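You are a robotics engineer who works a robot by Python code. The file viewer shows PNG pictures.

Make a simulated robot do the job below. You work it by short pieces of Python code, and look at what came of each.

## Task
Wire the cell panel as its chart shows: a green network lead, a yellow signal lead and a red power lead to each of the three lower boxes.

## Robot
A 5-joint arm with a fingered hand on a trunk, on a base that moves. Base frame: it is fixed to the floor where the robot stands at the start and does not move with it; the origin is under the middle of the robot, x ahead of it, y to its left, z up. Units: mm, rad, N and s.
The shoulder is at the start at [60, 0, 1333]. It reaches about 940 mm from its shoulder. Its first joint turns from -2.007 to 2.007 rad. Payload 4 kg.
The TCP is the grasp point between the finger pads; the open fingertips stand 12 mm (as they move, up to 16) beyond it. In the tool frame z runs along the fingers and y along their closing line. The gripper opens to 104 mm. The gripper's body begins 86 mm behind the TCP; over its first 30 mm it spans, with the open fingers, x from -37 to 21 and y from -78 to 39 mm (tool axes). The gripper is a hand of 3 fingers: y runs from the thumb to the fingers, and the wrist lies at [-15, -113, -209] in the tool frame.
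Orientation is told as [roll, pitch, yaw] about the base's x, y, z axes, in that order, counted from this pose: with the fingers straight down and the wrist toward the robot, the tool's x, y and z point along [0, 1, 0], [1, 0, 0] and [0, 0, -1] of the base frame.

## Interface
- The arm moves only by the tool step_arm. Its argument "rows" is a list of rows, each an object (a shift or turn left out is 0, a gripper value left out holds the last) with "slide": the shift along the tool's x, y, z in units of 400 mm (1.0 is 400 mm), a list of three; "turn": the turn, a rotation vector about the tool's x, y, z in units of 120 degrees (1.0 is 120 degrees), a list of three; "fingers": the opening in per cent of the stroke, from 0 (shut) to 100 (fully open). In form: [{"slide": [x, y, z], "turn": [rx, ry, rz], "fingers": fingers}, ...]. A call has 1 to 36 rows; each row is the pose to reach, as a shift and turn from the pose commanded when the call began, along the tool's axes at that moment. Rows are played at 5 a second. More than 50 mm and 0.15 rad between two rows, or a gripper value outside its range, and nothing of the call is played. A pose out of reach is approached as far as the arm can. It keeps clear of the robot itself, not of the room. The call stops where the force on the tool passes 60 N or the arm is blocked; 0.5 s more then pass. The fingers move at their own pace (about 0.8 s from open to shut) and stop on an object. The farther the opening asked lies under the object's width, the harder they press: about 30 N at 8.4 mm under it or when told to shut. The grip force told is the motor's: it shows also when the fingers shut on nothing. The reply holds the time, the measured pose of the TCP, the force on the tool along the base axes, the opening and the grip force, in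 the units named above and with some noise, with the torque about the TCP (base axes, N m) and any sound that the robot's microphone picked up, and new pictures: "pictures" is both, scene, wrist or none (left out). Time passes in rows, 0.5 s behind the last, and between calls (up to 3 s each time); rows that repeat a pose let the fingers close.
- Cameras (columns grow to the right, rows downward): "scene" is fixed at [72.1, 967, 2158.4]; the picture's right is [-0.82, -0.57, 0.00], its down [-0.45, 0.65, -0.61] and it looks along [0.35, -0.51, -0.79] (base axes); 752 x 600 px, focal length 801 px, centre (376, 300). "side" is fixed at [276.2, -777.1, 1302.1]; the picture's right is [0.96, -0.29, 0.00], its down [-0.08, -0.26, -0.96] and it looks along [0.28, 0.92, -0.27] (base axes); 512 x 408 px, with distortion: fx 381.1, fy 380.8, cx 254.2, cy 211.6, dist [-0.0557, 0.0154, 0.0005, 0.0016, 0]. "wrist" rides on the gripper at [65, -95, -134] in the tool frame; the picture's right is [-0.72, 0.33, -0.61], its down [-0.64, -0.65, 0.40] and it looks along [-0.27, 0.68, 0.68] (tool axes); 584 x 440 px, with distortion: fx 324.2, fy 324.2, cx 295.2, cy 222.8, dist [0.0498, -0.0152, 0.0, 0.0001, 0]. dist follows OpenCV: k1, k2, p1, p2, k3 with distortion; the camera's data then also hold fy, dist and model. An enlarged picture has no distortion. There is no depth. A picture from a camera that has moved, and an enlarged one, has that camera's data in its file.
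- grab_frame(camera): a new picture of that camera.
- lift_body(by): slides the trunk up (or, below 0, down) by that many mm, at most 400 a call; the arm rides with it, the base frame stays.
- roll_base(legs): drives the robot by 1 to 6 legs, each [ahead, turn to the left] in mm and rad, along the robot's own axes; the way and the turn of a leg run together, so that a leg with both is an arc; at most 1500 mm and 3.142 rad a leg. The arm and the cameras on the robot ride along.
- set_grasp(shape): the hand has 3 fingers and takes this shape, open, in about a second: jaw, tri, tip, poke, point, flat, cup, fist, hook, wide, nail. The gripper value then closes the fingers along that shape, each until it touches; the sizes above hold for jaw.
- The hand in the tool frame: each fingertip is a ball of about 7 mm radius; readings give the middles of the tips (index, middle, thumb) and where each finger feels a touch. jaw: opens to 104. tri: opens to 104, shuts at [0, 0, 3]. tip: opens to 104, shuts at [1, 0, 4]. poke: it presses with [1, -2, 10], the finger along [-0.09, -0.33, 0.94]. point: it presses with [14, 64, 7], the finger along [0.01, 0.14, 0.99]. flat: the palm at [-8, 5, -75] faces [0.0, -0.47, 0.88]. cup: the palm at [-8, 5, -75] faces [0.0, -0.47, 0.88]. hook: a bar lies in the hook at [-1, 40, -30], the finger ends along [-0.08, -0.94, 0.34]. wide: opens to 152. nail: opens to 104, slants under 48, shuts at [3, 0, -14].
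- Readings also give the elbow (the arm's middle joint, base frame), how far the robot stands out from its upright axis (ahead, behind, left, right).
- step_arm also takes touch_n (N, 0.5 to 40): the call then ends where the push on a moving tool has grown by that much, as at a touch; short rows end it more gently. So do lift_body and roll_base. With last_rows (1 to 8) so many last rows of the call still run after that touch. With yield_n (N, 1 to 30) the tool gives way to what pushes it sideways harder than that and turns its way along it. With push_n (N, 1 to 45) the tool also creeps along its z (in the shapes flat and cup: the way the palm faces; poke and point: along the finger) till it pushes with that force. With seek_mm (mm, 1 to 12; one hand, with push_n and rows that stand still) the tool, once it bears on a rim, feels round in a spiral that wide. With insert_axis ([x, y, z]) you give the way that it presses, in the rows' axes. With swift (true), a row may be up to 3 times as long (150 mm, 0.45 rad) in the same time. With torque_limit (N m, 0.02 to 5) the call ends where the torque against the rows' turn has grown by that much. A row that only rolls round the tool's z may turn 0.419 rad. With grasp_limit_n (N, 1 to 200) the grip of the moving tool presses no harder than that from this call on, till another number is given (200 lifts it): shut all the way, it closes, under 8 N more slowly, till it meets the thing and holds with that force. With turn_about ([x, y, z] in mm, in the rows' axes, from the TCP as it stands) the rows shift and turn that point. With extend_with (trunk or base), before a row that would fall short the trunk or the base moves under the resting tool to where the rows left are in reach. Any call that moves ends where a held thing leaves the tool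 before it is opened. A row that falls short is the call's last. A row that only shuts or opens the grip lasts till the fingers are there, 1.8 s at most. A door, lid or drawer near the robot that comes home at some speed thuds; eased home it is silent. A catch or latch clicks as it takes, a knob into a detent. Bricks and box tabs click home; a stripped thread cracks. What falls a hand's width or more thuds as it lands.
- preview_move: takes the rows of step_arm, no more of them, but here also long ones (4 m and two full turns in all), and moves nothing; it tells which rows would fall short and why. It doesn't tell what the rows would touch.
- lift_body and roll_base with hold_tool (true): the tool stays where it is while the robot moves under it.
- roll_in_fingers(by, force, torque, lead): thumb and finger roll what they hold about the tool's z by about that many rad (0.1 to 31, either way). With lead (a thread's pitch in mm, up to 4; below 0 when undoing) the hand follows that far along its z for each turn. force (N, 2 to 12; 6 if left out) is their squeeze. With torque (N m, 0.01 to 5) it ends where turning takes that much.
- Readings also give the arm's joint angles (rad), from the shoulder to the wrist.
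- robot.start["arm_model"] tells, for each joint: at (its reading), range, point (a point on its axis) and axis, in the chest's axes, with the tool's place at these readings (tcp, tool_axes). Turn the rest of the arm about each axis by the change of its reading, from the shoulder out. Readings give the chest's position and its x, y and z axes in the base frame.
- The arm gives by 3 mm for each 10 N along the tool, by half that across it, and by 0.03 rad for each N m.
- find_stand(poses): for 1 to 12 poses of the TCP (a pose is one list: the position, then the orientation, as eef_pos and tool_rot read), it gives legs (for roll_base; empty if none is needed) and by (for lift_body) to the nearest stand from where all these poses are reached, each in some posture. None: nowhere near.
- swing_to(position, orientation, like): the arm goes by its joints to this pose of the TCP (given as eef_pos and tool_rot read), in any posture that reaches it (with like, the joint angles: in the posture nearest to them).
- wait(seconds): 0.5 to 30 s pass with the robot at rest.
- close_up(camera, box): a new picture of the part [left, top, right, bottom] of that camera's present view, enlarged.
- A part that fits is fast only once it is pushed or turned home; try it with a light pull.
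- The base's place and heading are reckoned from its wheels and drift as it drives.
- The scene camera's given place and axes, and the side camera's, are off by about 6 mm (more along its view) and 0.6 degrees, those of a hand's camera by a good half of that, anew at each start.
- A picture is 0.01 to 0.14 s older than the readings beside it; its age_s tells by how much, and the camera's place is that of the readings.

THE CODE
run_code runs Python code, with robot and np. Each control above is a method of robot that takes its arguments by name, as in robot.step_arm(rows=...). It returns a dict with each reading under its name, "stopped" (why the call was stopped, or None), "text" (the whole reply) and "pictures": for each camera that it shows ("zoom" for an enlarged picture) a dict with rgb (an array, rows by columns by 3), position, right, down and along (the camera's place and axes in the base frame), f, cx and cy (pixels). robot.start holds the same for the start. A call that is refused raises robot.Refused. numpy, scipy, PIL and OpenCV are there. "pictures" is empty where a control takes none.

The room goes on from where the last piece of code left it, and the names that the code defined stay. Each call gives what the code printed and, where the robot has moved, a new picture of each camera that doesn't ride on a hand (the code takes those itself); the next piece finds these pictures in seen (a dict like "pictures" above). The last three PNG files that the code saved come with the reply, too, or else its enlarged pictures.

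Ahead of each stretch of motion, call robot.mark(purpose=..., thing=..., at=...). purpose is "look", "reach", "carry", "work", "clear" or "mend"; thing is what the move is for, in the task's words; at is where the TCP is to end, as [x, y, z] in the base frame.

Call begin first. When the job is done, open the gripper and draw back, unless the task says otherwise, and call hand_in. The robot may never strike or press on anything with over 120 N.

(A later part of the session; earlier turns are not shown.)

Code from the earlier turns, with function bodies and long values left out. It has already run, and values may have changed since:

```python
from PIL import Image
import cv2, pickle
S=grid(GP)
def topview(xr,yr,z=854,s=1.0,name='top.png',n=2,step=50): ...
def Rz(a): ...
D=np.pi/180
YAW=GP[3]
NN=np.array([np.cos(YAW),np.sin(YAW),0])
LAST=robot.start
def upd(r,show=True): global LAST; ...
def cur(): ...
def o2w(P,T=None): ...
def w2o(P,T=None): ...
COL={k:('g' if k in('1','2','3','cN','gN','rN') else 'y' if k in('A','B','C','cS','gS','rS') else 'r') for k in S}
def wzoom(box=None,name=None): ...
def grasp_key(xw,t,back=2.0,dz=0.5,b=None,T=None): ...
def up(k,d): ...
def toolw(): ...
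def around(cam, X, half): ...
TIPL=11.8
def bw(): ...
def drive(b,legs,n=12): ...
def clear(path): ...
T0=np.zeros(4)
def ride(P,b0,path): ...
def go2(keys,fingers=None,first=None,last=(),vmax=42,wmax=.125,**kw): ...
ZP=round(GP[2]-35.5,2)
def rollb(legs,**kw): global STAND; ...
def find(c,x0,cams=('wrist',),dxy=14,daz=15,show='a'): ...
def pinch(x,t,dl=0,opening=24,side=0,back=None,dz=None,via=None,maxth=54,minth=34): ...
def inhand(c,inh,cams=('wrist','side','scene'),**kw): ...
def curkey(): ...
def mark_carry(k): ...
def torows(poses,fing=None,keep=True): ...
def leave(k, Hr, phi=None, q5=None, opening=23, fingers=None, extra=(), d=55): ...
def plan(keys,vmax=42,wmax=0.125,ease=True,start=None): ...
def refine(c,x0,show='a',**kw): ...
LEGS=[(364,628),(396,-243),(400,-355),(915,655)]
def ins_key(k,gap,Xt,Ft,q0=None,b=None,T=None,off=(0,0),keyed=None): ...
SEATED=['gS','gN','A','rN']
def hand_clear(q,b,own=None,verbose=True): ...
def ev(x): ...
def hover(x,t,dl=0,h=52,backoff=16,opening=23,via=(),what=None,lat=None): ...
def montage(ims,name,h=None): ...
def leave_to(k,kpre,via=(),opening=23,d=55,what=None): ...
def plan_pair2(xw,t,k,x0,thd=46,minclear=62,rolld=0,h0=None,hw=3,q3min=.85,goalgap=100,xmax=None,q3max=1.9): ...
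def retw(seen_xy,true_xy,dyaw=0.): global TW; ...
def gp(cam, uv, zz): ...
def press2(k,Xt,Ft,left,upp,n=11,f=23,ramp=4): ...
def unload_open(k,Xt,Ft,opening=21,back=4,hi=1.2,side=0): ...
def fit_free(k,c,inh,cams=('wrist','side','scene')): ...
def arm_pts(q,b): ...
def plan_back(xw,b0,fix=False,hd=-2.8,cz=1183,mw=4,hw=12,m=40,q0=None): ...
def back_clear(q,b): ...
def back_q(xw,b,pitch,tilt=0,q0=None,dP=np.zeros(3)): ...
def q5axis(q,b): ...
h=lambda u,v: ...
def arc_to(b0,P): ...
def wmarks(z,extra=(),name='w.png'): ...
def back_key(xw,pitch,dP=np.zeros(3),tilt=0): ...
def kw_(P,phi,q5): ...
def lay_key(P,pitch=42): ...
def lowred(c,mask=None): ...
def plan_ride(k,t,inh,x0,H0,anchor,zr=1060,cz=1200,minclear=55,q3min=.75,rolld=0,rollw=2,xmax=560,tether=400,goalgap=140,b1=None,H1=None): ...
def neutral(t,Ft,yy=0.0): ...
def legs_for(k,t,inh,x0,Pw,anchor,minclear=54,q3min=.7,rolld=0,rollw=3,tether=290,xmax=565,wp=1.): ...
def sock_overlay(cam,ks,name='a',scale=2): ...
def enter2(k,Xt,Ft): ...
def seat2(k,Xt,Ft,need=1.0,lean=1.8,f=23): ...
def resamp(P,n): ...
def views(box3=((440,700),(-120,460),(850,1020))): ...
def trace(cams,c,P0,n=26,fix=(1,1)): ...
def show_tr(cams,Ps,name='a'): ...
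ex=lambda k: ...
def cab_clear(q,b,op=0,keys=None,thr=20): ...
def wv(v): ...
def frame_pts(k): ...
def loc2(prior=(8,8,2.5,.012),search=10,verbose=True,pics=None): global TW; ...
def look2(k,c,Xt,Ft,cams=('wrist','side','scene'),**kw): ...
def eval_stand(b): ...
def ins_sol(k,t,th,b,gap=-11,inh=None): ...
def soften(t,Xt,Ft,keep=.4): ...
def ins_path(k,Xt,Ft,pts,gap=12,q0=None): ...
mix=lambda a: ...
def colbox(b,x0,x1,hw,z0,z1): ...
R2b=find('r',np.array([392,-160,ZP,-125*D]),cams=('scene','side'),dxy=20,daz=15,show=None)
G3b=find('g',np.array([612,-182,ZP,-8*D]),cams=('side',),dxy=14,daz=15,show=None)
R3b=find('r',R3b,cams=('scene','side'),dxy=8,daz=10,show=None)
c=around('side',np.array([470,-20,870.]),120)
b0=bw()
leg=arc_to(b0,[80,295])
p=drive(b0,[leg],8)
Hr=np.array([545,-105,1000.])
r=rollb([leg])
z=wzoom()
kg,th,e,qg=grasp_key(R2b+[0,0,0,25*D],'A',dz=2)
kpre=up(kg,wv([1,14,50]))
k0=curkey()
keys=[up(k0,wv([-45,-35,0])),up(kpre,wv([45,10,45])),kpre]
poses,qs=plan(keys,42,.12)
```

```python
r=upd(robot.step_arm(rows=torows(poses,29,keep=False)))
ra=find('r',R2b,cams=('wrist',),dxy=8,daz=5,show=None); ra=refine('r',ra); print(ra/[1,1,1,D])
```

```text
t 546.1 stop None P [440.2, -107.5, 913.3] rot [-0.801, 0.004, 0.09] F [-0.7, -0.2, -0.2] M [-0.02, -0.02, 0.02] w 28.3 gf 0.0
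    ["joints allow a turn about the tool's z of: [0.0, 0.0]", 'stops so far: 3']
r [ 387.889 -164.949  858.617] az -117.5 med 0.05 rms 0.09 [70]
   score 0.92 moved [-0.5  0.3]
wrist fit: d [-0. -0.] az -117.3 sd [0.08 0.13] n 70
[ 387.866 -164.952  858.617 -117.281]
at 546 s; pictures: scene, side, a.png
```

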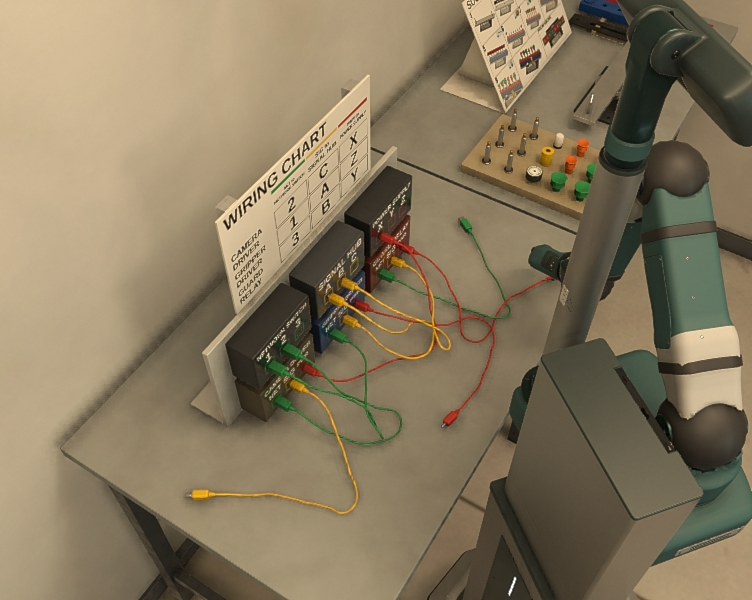

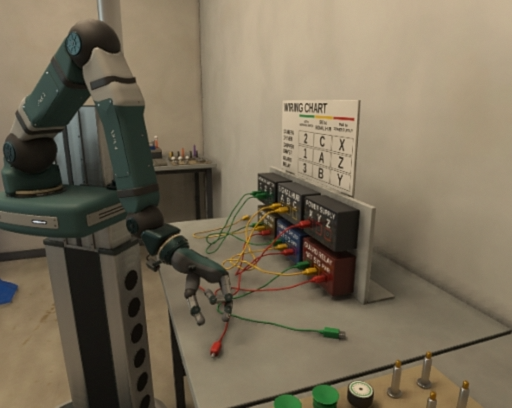

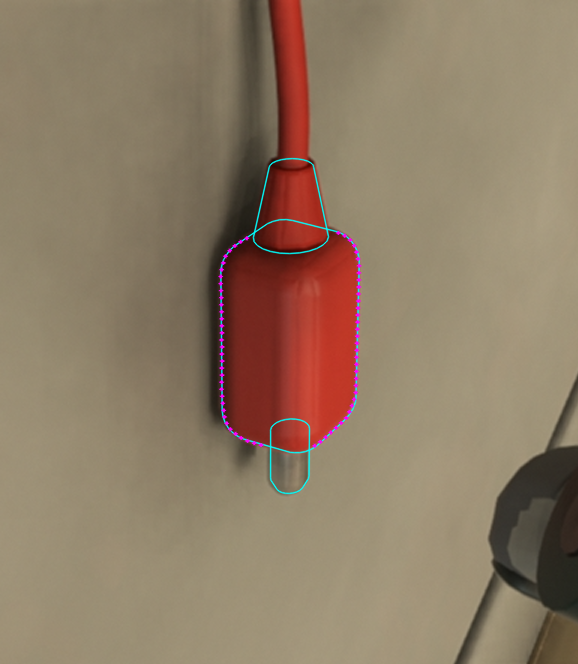

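```python
inh=pinch(ra,'A',dl=24.6,opening=29,side=0,back=1.5,dz=1.4)
Pw,Rw=toolw(); inh=(inh[0],Rw.T@Rz(ra[3]+23*D))
Xt,Ft=inhand('r',inh,cams=('wrist','side'),sig=(3,1,3,6,10,8),rads=(4,3,1.8,1,.8))
Fn=neutral('A',Ft,-0.02)
legs,Hr=plan_ride('Y','A',(Xt,Fn),[500,-100,820,1.3],Pw,np.array([470,0,900.]),tether=230,xmax=540,cz=1198,q3min=.9,minclear=58,zr=1030,rolld=-7,rollw=.7,goalgap=120)
```

```text
theta 46.5
down: F [0.3, 1.0, 0.4] touch None err [ 0.3 -1.9  0. ] None
shut: F [-0.6, -0.1, -0.1] gf 30.1 w 9.7 touch [[1.0, 7.1, 3.8], None, [-3.5, -8.7, 3.0]] [[1.2, 9.6, 3.2], [-8.7, -4.4, -51.7], [-2.9, -13.9, 1.9]]
in hand [ 0.4  -1.87  3.89] d roll,yaw,pitch [-8.9 -2.  -0.3] sd [0.29 0.45 0.55] [1.4 0.7 0.6] shift [ 0.2 -0.5] n [(33, 0), (51, 8)] p_tool [-0.695 -0.057  0.717] tip [-17.9  -3.4  22.8]
legs [878.668   1.263] roll -7.25 qi [-1.769  1.127  0.922  0.204 -1.15 ] b2 [  60.314 -513.928   -0.936 1198.   ] clear 58.0 xmin -75.0 
hand [[541.0, -43.0], [527.0, -71.0], [522.0, -101.0], [527.0, -132.0], [541.0, -160.0]] {'boxes': (7, 0), 'X': (0, 6)}
at 549 s; pictures: scene, side, a.png
```

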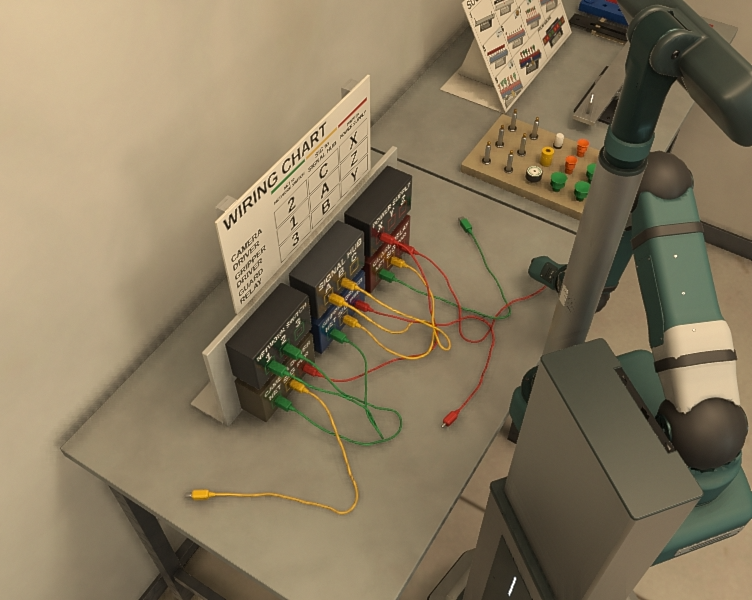

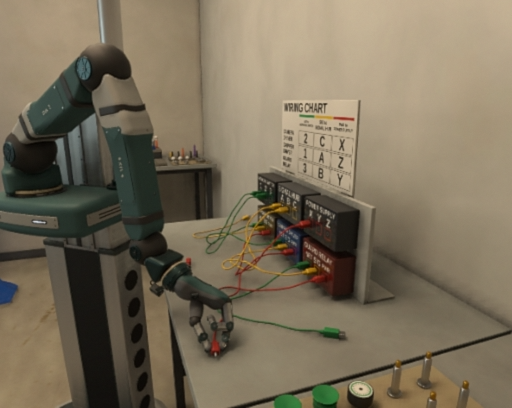

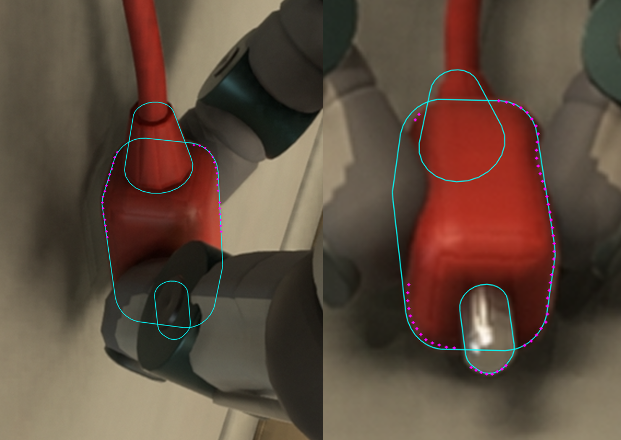

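```python
legs,Hr=plan_ride('Y','A',(Xt,Fn),[520,-50,900,1.3],Pw,np.array([470,0,900.]),tether=230,xmax=530,cz=1198,q3min=.85,minclear=60,zr=1030,rolld=0,rollw=.7,goalgap=120)
k0=curkey(); keys=[up(k0,[0,0,40]),np.r_[w2o(Hr),k0[3:]]]; poses,qs=plan(keys,36,.11)
b0=bw(); print(Hr,[(hand_clear(qs[-1],b),{a:v[:2] for a,v in cab_clear(qs[-1],b).items()}) for b in drive(b0,legs,4)])
```

```text
legs [942.53    1.322] roll -0.18 qi [-1.772  1.172  0.873  0.118 -1.045] b2 [  86.344 -567.408   -0.877 1198.   ] clear 60.0 xmin -78.0 
hand [[532.0, -15.0], [506.0, -53.0], [494.0, -98.0], [498.0, -144.0], [516.0, -187.0]] {'boxes': (7, 0), 'X': (1, 6)}
[ 532.132  -14.913 1030.   ] [({}, {}), ({}, {}), ({}, {}), ({}, {}), ({}, {})]
at 549 s; pictures: none, as the robot has not moved
```

```python
import inspect
print(cur(), bw(), toolw())
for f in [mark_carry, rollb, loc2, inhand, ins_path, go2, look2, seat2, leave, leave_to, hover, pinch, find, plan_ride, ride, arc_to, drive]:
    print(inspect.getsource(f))
print(len(poses), legs, Hr)
```

```text
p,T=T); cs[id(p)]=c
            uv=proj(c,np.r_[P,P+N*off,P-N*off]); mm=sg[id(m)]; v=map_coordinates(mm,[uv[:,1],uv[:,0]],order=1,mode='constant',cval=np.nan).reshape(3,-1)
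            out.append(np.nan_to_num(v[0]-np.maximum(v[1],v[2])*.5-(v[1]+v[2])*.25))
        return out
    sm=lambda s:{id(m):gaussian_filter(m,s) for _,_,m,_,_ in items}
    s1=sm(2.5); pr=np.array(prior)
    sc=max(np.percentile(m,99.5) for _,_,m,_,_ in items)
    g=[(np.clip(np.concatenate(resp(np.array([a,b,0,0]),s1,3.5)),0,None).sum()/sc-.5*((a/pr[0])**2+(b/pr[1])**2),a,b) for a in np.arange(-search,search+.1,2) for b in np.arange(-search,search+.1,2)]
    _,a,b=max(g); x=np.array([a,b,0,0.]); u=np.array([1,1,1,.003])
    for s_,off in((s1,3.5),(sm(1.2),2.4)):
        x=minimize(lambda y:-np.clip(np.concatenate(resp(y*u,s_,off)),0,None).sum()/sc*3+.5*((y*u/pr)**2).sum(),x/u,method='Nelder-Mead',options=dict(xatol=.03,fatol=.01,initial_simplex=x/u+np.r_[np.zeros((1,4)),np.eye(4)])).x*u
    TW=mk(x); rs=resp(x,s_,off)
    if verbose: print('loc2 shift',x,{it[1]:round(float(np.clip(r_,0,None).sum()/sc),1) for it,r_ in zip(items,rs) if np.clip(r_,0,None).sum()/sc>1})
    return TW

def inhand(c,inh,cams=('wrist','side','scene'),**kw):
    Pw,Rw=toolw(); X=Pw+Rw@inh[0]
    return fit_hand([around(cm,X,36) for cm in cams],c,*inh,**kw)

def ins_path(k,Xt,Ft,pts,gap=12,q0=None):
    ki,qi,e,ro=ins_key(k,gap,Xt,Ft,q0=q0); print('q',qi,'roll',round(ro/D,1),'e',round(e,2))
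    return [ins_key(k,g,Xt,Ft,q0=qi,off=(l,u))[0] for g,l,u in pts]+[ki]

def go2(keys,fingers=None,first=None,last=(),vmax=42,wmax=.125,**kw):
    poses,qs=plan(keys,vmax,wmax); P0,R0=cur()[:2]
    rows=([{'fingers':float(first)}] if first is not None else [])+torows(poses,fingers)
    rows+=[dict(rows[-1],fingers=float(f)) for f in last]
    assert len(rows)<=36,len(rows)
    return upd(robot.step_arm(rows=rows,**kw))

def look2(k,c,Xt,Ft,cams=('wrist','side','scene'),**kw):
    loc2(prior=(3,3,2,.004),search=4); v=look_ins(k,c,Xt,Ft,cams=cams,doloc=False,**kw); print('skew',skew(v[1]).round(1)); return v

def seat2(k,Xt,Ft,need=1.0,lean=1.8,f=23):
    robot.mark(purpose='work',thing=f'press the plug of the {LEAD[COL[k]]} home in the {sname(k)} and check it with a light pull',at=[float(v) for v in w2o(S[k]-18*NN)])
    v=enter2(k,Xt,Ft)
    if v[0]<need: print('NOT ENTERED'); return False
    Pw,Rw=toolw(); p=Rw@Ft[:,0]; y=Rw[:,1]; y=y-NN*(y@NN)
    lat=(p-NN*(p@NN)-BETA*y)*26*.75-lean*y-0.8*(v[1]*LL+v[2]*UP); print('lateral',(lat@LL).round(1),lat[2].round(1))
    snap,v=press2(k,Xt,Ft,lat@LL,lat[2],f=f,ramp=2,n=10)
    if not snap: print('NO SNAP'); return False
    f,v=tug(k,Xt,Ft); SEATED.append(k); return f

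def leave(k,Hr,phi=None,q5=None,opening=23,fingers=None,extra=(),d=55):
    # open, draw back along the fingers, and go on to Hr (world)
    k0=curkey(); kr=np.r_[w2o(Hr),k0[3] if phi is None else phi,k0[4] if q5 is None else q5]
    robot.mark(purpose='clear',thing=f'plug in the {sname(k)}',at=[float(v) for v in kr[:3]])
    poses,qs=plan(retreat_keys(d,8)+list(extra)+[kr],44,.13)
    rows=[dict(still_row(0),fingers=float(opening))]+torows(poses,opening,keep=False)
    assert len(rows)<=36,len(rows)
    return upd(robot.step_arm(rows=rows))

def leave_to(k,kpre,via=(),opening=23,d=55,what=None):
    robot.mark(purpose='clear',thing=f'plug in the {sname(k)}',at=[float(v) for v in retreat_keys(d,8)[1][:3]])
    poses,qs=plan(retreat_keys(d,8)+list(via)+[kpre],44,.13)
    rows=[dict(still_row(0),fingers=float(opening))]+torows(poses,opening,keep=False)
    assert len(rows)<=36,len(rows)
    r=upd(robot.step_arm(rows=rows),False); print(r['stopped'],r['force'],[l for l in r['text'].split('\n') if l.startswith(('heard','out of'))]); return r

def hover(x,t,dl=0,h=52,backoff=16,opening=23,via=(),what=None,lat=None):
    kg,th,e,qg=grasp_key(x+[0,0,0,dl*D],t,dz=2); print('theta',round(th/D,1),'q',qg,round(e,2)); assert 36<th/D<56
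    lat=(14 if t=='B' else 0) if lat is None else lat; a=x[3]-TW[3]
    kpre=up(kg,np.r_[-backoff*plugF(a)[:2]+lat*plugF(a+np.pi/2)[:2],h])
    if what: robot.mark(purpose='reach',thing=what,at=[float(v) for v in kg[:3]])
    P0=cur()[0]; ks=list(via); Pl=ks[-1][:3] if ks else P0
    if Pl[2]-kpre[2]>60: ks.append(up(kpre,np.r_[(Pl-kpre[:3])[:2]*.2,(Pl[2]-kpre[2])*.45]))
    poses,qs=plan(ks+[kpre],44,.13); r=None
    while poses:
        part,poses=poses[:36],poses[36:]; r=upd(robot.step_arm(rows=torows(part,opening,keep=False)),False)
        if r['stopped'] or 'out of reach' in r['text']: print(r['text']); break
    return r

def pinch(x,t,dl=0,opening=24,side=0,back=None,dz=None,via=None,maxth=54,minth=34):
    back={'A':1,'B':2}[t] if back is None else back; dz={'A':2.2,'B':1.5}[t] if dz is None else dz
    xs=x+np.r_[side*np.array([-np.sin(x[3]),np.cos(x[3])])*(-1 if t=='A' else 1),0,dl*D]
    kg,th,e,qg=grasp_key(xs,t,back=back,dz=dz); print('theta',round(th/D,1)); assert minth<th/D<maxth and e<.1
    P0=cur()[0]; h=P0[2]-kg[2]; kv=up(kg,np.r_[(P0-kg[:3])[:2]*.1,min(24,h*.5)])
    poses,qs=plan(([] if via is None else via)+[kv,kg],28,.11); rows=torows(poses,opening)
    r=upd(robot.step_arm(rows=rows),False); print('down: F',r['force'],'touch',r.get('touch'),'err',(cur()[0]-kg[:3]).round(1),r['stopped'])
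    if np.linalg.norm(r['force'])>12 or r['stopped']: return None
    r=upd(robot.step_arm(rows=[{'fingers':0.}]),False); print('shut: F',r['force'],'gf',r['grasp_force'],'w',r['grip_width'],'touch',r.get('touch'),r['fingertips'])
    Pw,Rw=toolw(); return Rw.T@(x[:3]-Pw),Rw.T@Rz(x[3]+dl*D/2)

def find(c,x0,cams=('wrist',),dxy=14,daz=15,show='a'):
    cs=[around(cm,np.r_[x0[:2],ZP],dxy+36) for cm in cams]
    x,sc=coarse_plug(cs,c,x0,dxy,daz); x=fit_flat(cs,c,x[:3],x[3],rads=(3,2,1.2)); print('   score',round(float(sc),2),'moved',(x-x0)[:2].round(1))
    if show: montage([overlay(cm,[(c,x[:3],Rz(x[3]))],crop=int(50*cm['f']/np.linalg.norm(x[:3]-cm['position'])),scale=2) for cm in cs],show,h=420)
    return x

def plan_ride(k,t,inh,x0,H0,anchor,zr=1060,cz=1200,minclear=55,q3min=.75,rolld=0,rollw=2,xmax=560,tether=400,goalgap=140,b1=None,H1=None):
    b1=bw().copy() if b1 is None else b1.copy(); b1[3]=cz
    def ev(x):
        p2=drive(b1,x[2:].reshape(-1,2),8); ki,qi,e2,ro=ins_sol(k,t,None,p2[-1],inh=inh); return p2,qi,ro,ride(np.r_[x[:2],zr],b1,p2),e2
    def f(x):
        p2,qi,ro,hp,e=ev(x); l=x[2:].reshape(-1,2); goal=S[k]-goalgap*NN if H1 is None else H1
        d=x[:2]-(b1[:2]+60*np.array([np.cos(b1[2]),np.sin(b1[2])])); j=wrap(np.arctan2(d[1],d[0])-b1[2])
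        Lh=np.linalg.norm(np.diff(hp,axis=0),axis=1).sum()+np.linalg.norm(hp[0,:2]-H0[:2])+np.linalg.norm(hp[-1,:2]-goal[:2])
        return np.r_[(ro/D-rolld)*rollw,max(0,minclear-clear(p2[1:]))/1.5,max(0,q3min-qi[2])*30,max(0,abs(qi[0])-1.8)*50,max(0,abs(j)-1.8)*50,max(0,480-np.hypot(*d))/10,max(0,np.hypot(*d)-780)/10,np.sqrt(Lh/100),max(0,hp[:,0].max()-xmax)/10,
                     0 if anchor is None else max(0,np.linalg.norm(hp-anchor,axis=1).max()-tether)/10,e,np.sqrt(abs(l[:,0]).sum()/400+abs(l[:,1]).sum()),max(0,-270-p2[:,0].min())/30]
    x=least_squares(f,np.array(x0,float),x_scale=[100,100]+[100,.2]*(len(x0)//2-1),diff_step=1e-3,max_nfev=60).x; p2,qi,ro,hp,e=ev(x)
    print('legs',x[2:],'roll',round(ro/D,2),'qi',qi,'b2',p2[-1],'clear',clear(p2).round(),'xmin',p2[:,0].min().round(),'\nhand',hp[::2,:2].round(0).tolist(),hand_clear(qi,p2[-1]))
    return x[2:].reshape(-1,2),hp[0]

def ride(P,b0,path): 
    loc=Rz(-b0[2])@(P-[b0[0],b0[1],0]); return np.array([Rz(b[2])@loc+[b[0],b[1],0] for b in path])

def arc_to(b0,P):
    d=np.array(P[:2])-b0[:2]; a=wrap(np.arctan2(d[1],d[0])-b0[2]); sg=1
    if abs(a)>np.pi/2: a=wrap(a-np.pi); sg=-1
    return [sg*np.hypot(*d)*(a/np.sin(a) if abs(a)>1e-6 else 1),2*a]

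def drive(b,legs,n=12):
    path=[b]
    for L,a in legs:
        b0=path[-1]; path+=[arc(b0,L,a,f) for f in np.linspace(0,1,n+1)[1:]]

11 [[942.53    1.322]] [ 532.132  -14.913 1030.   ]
at 549 s; pictures: none, as the robot has not moved
```

```python
print(cur(), bw(), toolw())
path=drive(bw(),[[930,1.32]],10)
print(path.round(2)); print(ride(Hr,bw(),path).round(0)); print(clear(path))
from PIL import Image
Image.fromarray(robot.grab_frame(camera='scene')['pictures']['scene']['rgb']).save('s.png')
```

```text
(array([ 442.5, -125.6,  863.1]), array([[-0.049,  0.997,  0.051],
       [ 0.689,  0.071, -0.721],
       [-0.723,  0.   , -0.691]]), array([-1.382,  0.946,  2.068, -0.859, -1.049]), array([  56.7  ,  300.7  ,   -2.076, 1196.9  ])) [  57.534  307.477   -2.199 1196.9  ] (array([ 388.193, -162.883,  862.827]), array([[ 0.036,  0.999, -0.037],
       [ 0.69 , -0.052, -0.722],
       [-0.723,  0.   , -0.691]]))
[[  57.53  307.48   -2.2  1196.9 ]
 [   8.    228.85   -2.07 1196.9 ]
 [ -30.76  144.38   -1.93 1196.9 ]
 [ -58.06   55.55   -1.8  1196.9 ]
 [ -73.43  -36.1    -1.67 1196.9 ]
 [ -76.61 -128.98   -1.54 1196.9 ]
 [ -67.53 -221.47   -1.41 1196.9 ]
 [ -46.36 -311.96   -1.27 1196.9 ]
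 [ -13.46 -398.87   -1.14 1196.9 ]
 [  30.58 -480.7    -1.01 1196.9 ]
 [  85.02 -556.02   -0.88 1196.9 ]]
[[ 532.  -15. 1030.]
 [ 521.  -28. 1030.]
 [ 512.  -43. 1030.]
 [ 504.  -59. 1030.]
 [ 499.  -75. 1030.]
 [ 496.  -93. 1030.]
 [ 495. -110. 1030.]
 [ 497. -128. 1030.]
 [ 501. -145. 1030.]
 [ 507. -161. 1030.]
 [ 515. -176. 1030.]]
55.01573883702838
at 549 s; pictures: s.png
```

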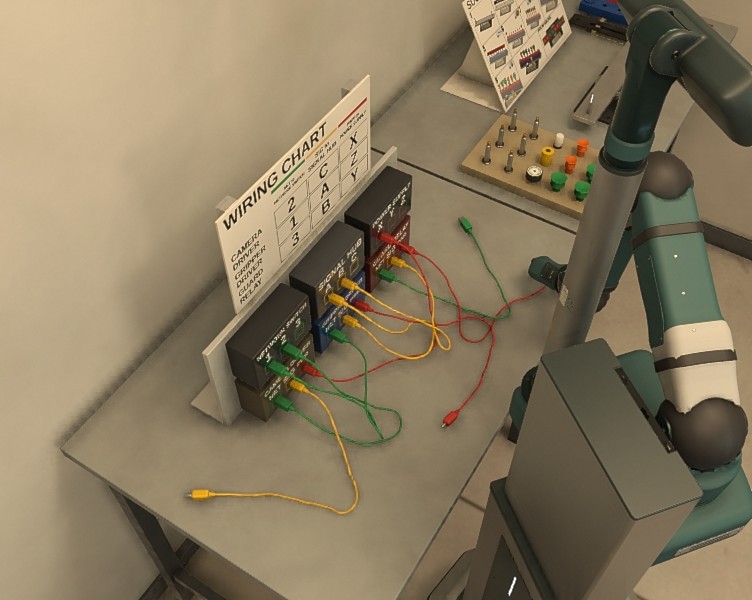

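```python
mark_carry('Y')
r=upd(robot.step_arm(rows=torows(poses),grasp_limit_n=12))
print(toolw()[0], r.get('touch'))
Image.fromarray(robot.grab_frame(camera='wrist')['pictures']['wrist']['rgb']).save('w.png')
```

```text
t 551.4 stop None P [569.8, 38.5, 1029.2] rot [-0.811, 0.0, 0.433] F [0.1, 0.3, -0.1] M [-0.02, 0.0, -0.02] w 11.3 gf 11.2
    ['touch: [[1.2, 6.4, 2.8], -, [-0.3, -9.4, 4.4]]', "joints allow a turn about the tool's z of: [0.0, 0.0]", 'stops so far: 3']
[ 534.64   -15.618 1028.927] [[1.2, 6.4, 2.8], None, [-0.3, -9.4, 4.4]]
at 552 s; pictures: scene, side, w.png
```

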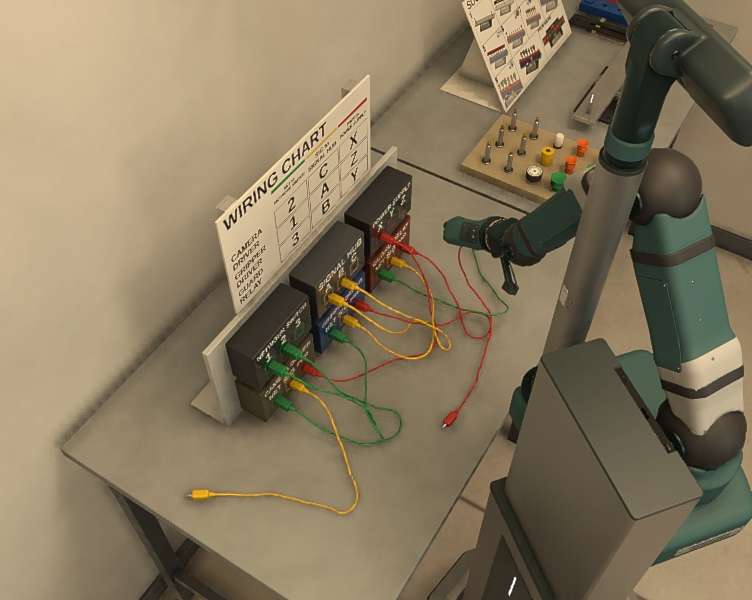

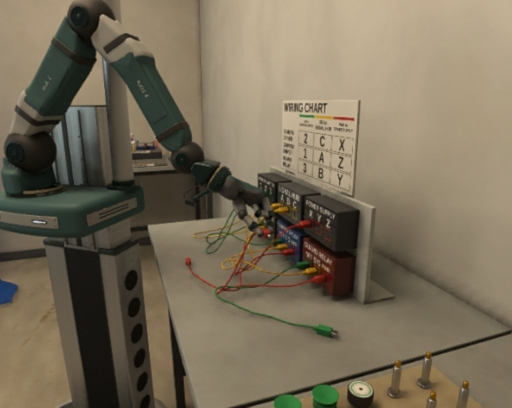

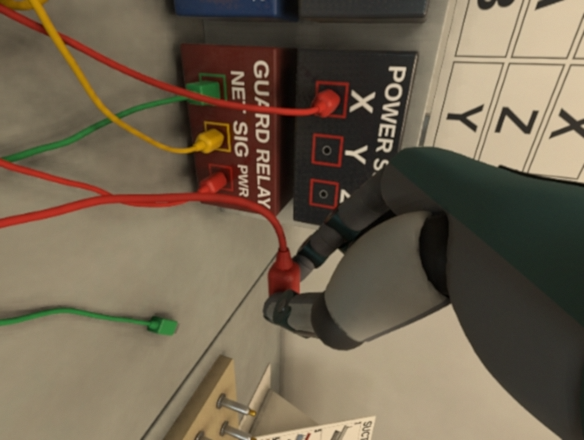

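```python
r=rollb([[930,1.32]])
loc2(prior=(20,20,2.5,.02),search=24)
print(bw(), clear(bw()[None]), toolw()[0])
Xs,Fs=inhand('r',(Xt,Ft)) if False else (Xt,Ft)
print(COL)
Image.fromarray(robot.grab_frame(camera='wrist')['pictures']['wrist']['rgb']).save('w.png')
```

```text
t 557.0 stop None P [571.8, -132.3, 1028.1] rot [-0.812, -0.002, 1.765] F [-0.4, 0.2, -0.2] M [0.02, -0.04, -0.03] w 10.7 gf 12.1
    ['touch: [[0.3, 7.8, 4.7], -, [-0.3, -8.6, 4.1]]', 'stops so far: 3', 'cut short: leg 1']
planned [  84.922 -556.011   -0.879 1196.9  ] got [  88.835 -571.784   -0.868 1197.9  ] err [  3.913 -15.773   0.011   1.   ]
loc2 shift [-2.181 -4.346  1.447 -0.016] {'gS': 1.9, 'gP': 2.6, 'rN': 1.7, 'rS': 3.5, '3': 1.0, 'A': 2.1, 'B': 3.7, 'C': 3.9, 'Z': 4.3, 'rP': 1.4}
[  82.373 -571.602   -0.883 1197.9  ] 65.52499731356659 [ 515.199 -191.885 1029.273]
{'1': 'g', '2': 'g', '3': 'g', 'A': 'y', 'B': 'y', 'C': 'y', 'X': 'r', 'Y': 'r', 'Z': 'r', 'cN': 'g', 'cS': 'y', 'cP': 'r', 'gN': 'g', 'gS': 'y', 'gP': 'r', 'rN': 'g', 'rS': 'y', 'rP': 'r'}
at 557 s; pictures: scene, side, w.png
```

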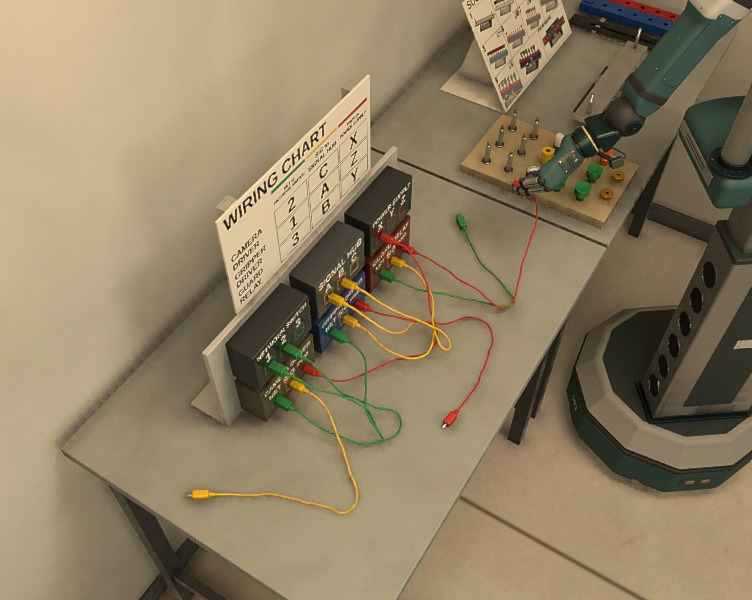

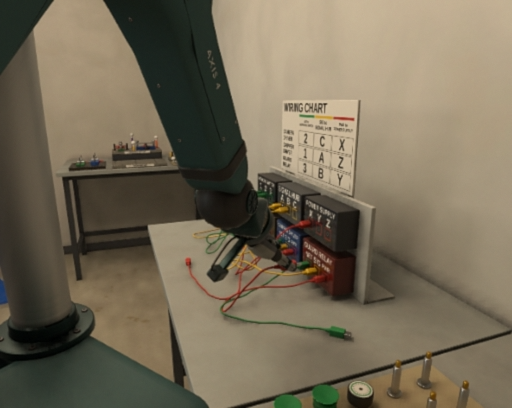

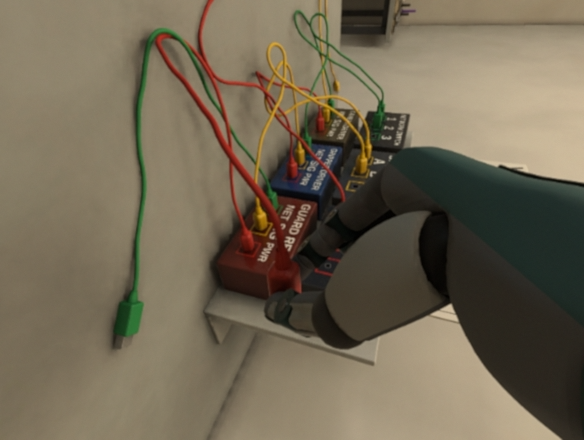

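```python
print(LAST['text'])
Xt2,Ft2=inhand('r',(Xt,Ft))
Xs,Fs=soften('A',Xt2,Ft2)
keys=ins_path('Y',Xs,Fs,[(70,-50,25),(38,-8,8)],gap=11)
print([o2w(k[:3]).round() for k in keys])
ki,qi,e,ro=ins_key('Y',-11,Xs,Fs); print(hand_clear(qi,bw()) , ro/D)
```

```text
clock: 557.0
eef_pos: [571.8, -132.3, 1028.1]
tool_rot: [-0.812, -0.002, 1.765]
force: [-0.4, 0.2, -0.2]
moment: [0.02, -0.04, -0.03]
grip_width: 10.7
grasp_force: 12.1
shape: tip
fingertips: [[1.6, 12.1, 3.5], [-9.3, -3.0, -57.8], [0.4, -14.2, 3.5]]
touch: [[0.3, 7.8, 4.7], -, [-0.3, -8.6, 4.1]]
joint angles: [-1.745, 0.504, 0.0, 2.136, 0.0, -0.489, -1.049]
elbow: [346.2, -443.0, 1477.0]
trunk travel left (down, up): [-711.0, 279.0]
robot x, y, heading: [193.9, -566.0, -0.744]
stands out: [286.0, 286.0, 595.0, 326.0]
chest position: [195.5, -568.1, 1197.9]
chest axes: [[0.7353, -0.6778, 0.0002], [0.6778, 0.7353, -0.0002], [0.0, 0.0003, 1.0]]
stops so far: 3
cut short: leg 1
in hand [ 1.82 -0.18  5.56] d roll,yaw,pitch [ 6.4 -8.1 -2.2] sd [0.23 0.38 0.46] [2.1 0.8 0.4] shift [ 0.8  0.5 -0.7 -0.2] n [(30, 0), (23, 27), (21, 24)] p_tool [-0.72  -0.192  0.667] tip [-17.2  -5.3  23.2]
q [-1.804  1.446  0.215  0.785 -1.242] roll -17.6 e 0.14
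[array([ 588.,  -28., 1037.]), array([ 618.,   15., 1020.]), array([ 645.,   25., 1012.])]
{'boxes': (5, 0), 'X': (2, 6)} -14.038327296625406
at 557 s; pictures: a.png
```

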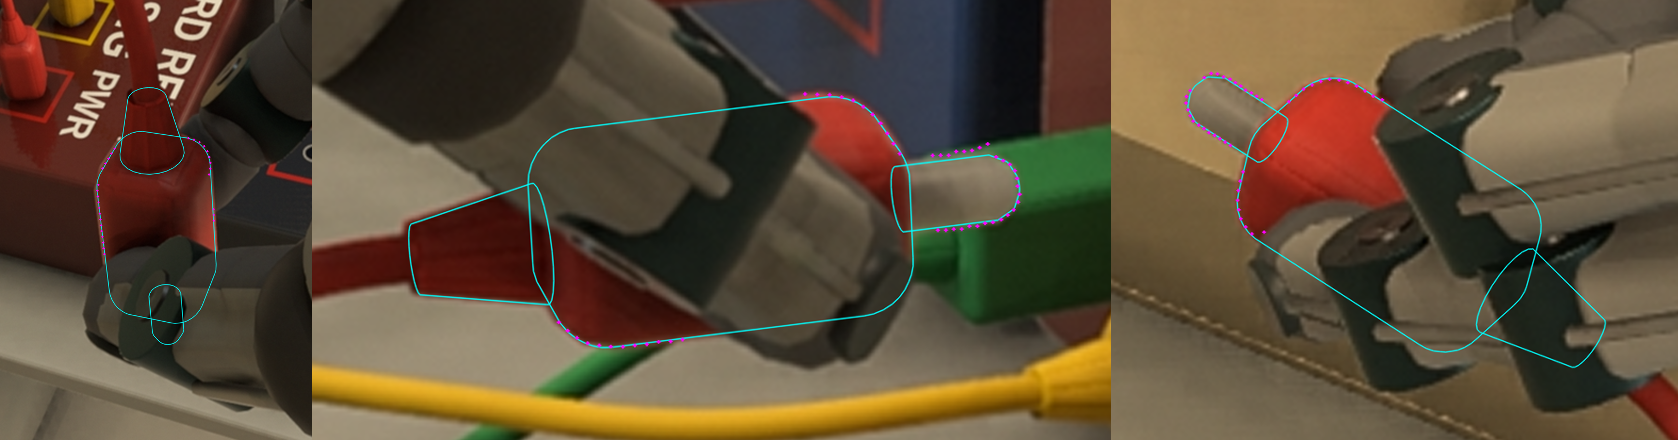

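```python
tip=Xt2+Ft2[:,0]*(14.6+TIPL)
Fs=neutral('A',Ft2,-0.11); Xs=Xt2.copy()
print(Fs[:,0], Xs+Fs[:,0]*(14.6+TIPL))
keys=ins_path('Y',Xs,Fs,[(70,-50,25),(38,-8,8)],gap=13)
ki,qi,e,ro=ins_key('Y',-11,Xs,Fs); print(hand_clear(qi,bw()) , ro/D)
r=go2(keys)
v=look2('Y','r',Xt2,Ft2)
```

```text
[-0.729 -0.11   0.676] [-17.422  -3.081  23.394]
q [-1.802  1.223  0.686  0.435 -1.142] roll -10.6 e 0.0
{'boxes': (6, 0), 'X': (2, 6)} -12.150534746005127
t 559.7 stop None P [667.4, 98.0, 1012.0] rot [-0.722, 0.181, 1.887] F [-0.6, -0.5, -0.5] M [-0.02, -0.04, 0.01] w 10.6 gf 12.2
    ['touch: [[1.4, 8.0, 3.7], -, [-0.3, -10.0, 3.4]]', "joints allow a turn about the tool's z of: [0.0, 0.0]", 'stops so far: 3']
loc2 shift [ 1.968  0.649 -1.113  0.   ] {'gS': 3.0, 'gP': 2.5, 'rN': 5.6, '1': 1.1, '2': 2.1, '3': 1.4, 'cS': 1.2, 'cP': 1.4, 'Y': 9.9, 'Z': 9.2, 'rS': 8.5, 'rP': 6.1}
in hand [ 2.14 -0.7   4.65] d roll,yaw,pitch [ 2.3  0.6 -0.8] sd [0.24 0.39 0.48] [1.8 0.9 0.4] shift [-0.   0.3 -0.2  0.2] n [(23, 0), (26, 19), (15, 18)] p_tool [-0.73  -0.181  0.659] tip [-17.1  -5.5  22. ]
tip vs Y: depth -12.8 left -2.6 up 0.8 | yaw -2.9 pitch up 1.2 roll -11.0
skew 4.2
at 560 s; pictures: scene, side, a.png
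```

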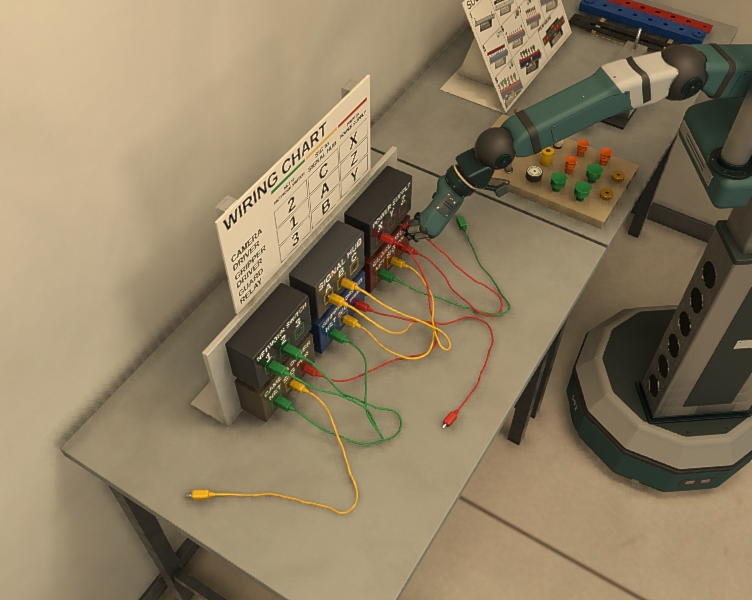

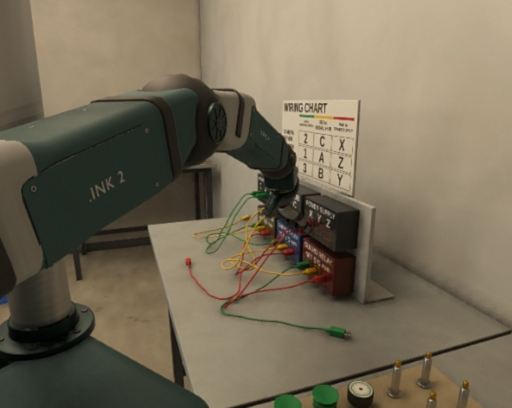

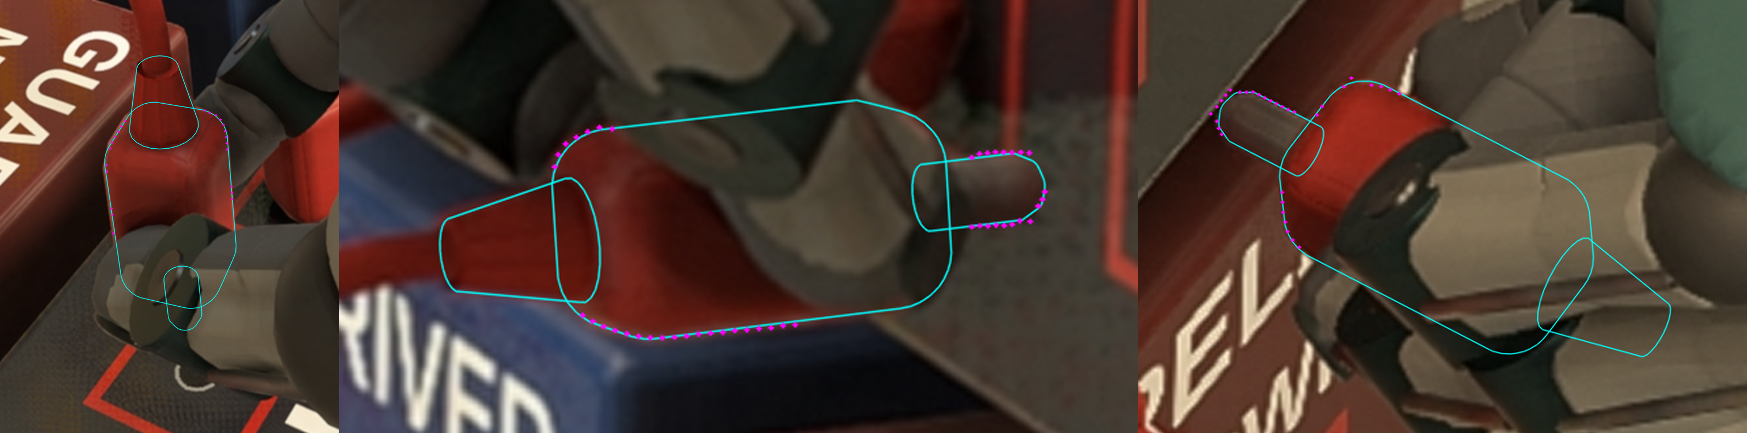

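```python
Xt,Ft=v
f=seat2('Y',Xt,Ft,lean=2.2)
print(f, SEATED)
montage([around(cm,S['Y']-15*NN,50)['rgb'] for cm in ('wrist','side','scene')],'a',h=440)
```

```text
tip vs Y: depth -12.8 left -2.6 up 0.8 | yaw -2.9 pitch up 1.2 roll -11.0
tip vs Y: depth 1.0 left 0.1 up -0.7 | yaw -0.2 pitch up 1.1 roll -15.7
enter: stop True F [-2.9, -1.3, 0.5] gf 12.0 []
tip vs Y: depth 5.3 left 0.8 up 1.7 | yaw -0.3 pitch up 2.1 roll -15.0
lateral -3.2 0.0
press: stop None gf 29.6 w 9.1 ['out of reach, approached as far as the arm can: row 6 (row 6: the arm is stretched; short by 0.0 mm and 0.0 rad)', 'heard: snap']
wrench at socket: F [-12.   1.   0.] M [-0.007  0.039  0.04 ]
tip vs Y: depth 15.2 left -1.1 up 2.4 | yaw -0.3 pitch up 3.6 roll -14.2
tug: pull 2.9 F [2.8, 0.8, -1.5] stop None ['mean force: [2.1, 2.52, -1.96]']
tip vs Y: depth 10.8 left -1.9 up 1.4 | yaw -0.5 pitch up 3.4 roll -13.8
2.8994721080409955 ['gS', 'gN', 'A', 'rN', 'cP', 'X', 'cN', 'cS', '2', '1', 'gP', 'rS', 'B', 'rP', 'Y']
at 566 s; pictures: scene, side, a.png
```

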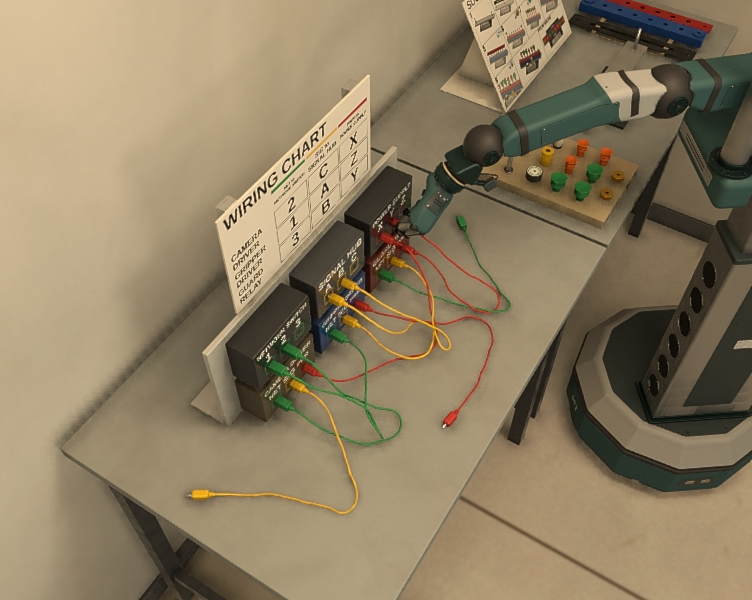

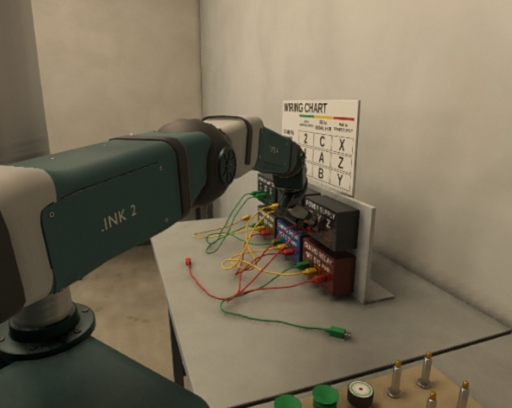

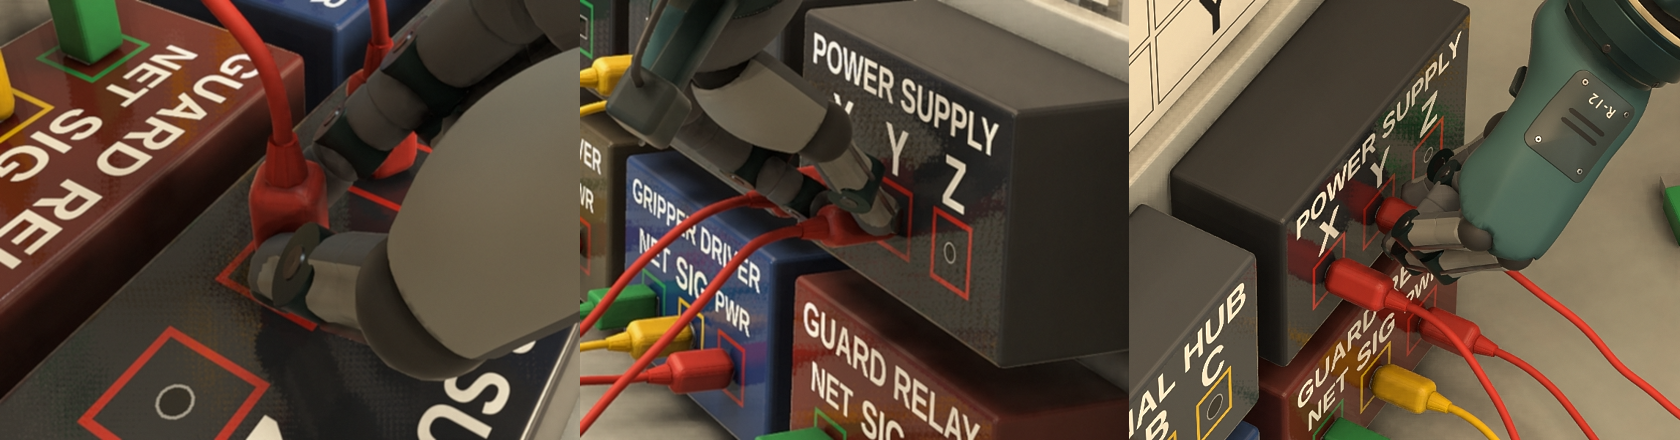

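```python
x=find('g',np.array([622,-188,ZP,-35*D]),cams=('side','scene'),dxy=25,daz=25)
print(x[:3],x[3]/D); xG3=x
topview((330,760),(-260,480),s=1.4)
print(LEGS, YAW/D, S['3'], S['Z'], S['C'])
```

```text
g [ 632.865 -182.064  858.4  ] az -41.4 med 0.08 rms 0.3 [67, 43]
   score 0.59 moved [10.9  5.9]
[ 632.865 -182.064  858.4  ] -41.401095324197485
[(364, 628), (396, -243), (400, -355), (915, 655)] 2.7046086530903586 [ 669.443  342.058 1007.089] [ 686.423  -17.393 1007.089] [ 677.933  162.332 1007.089]
at 566 s; pictures: a.png, top.png
```

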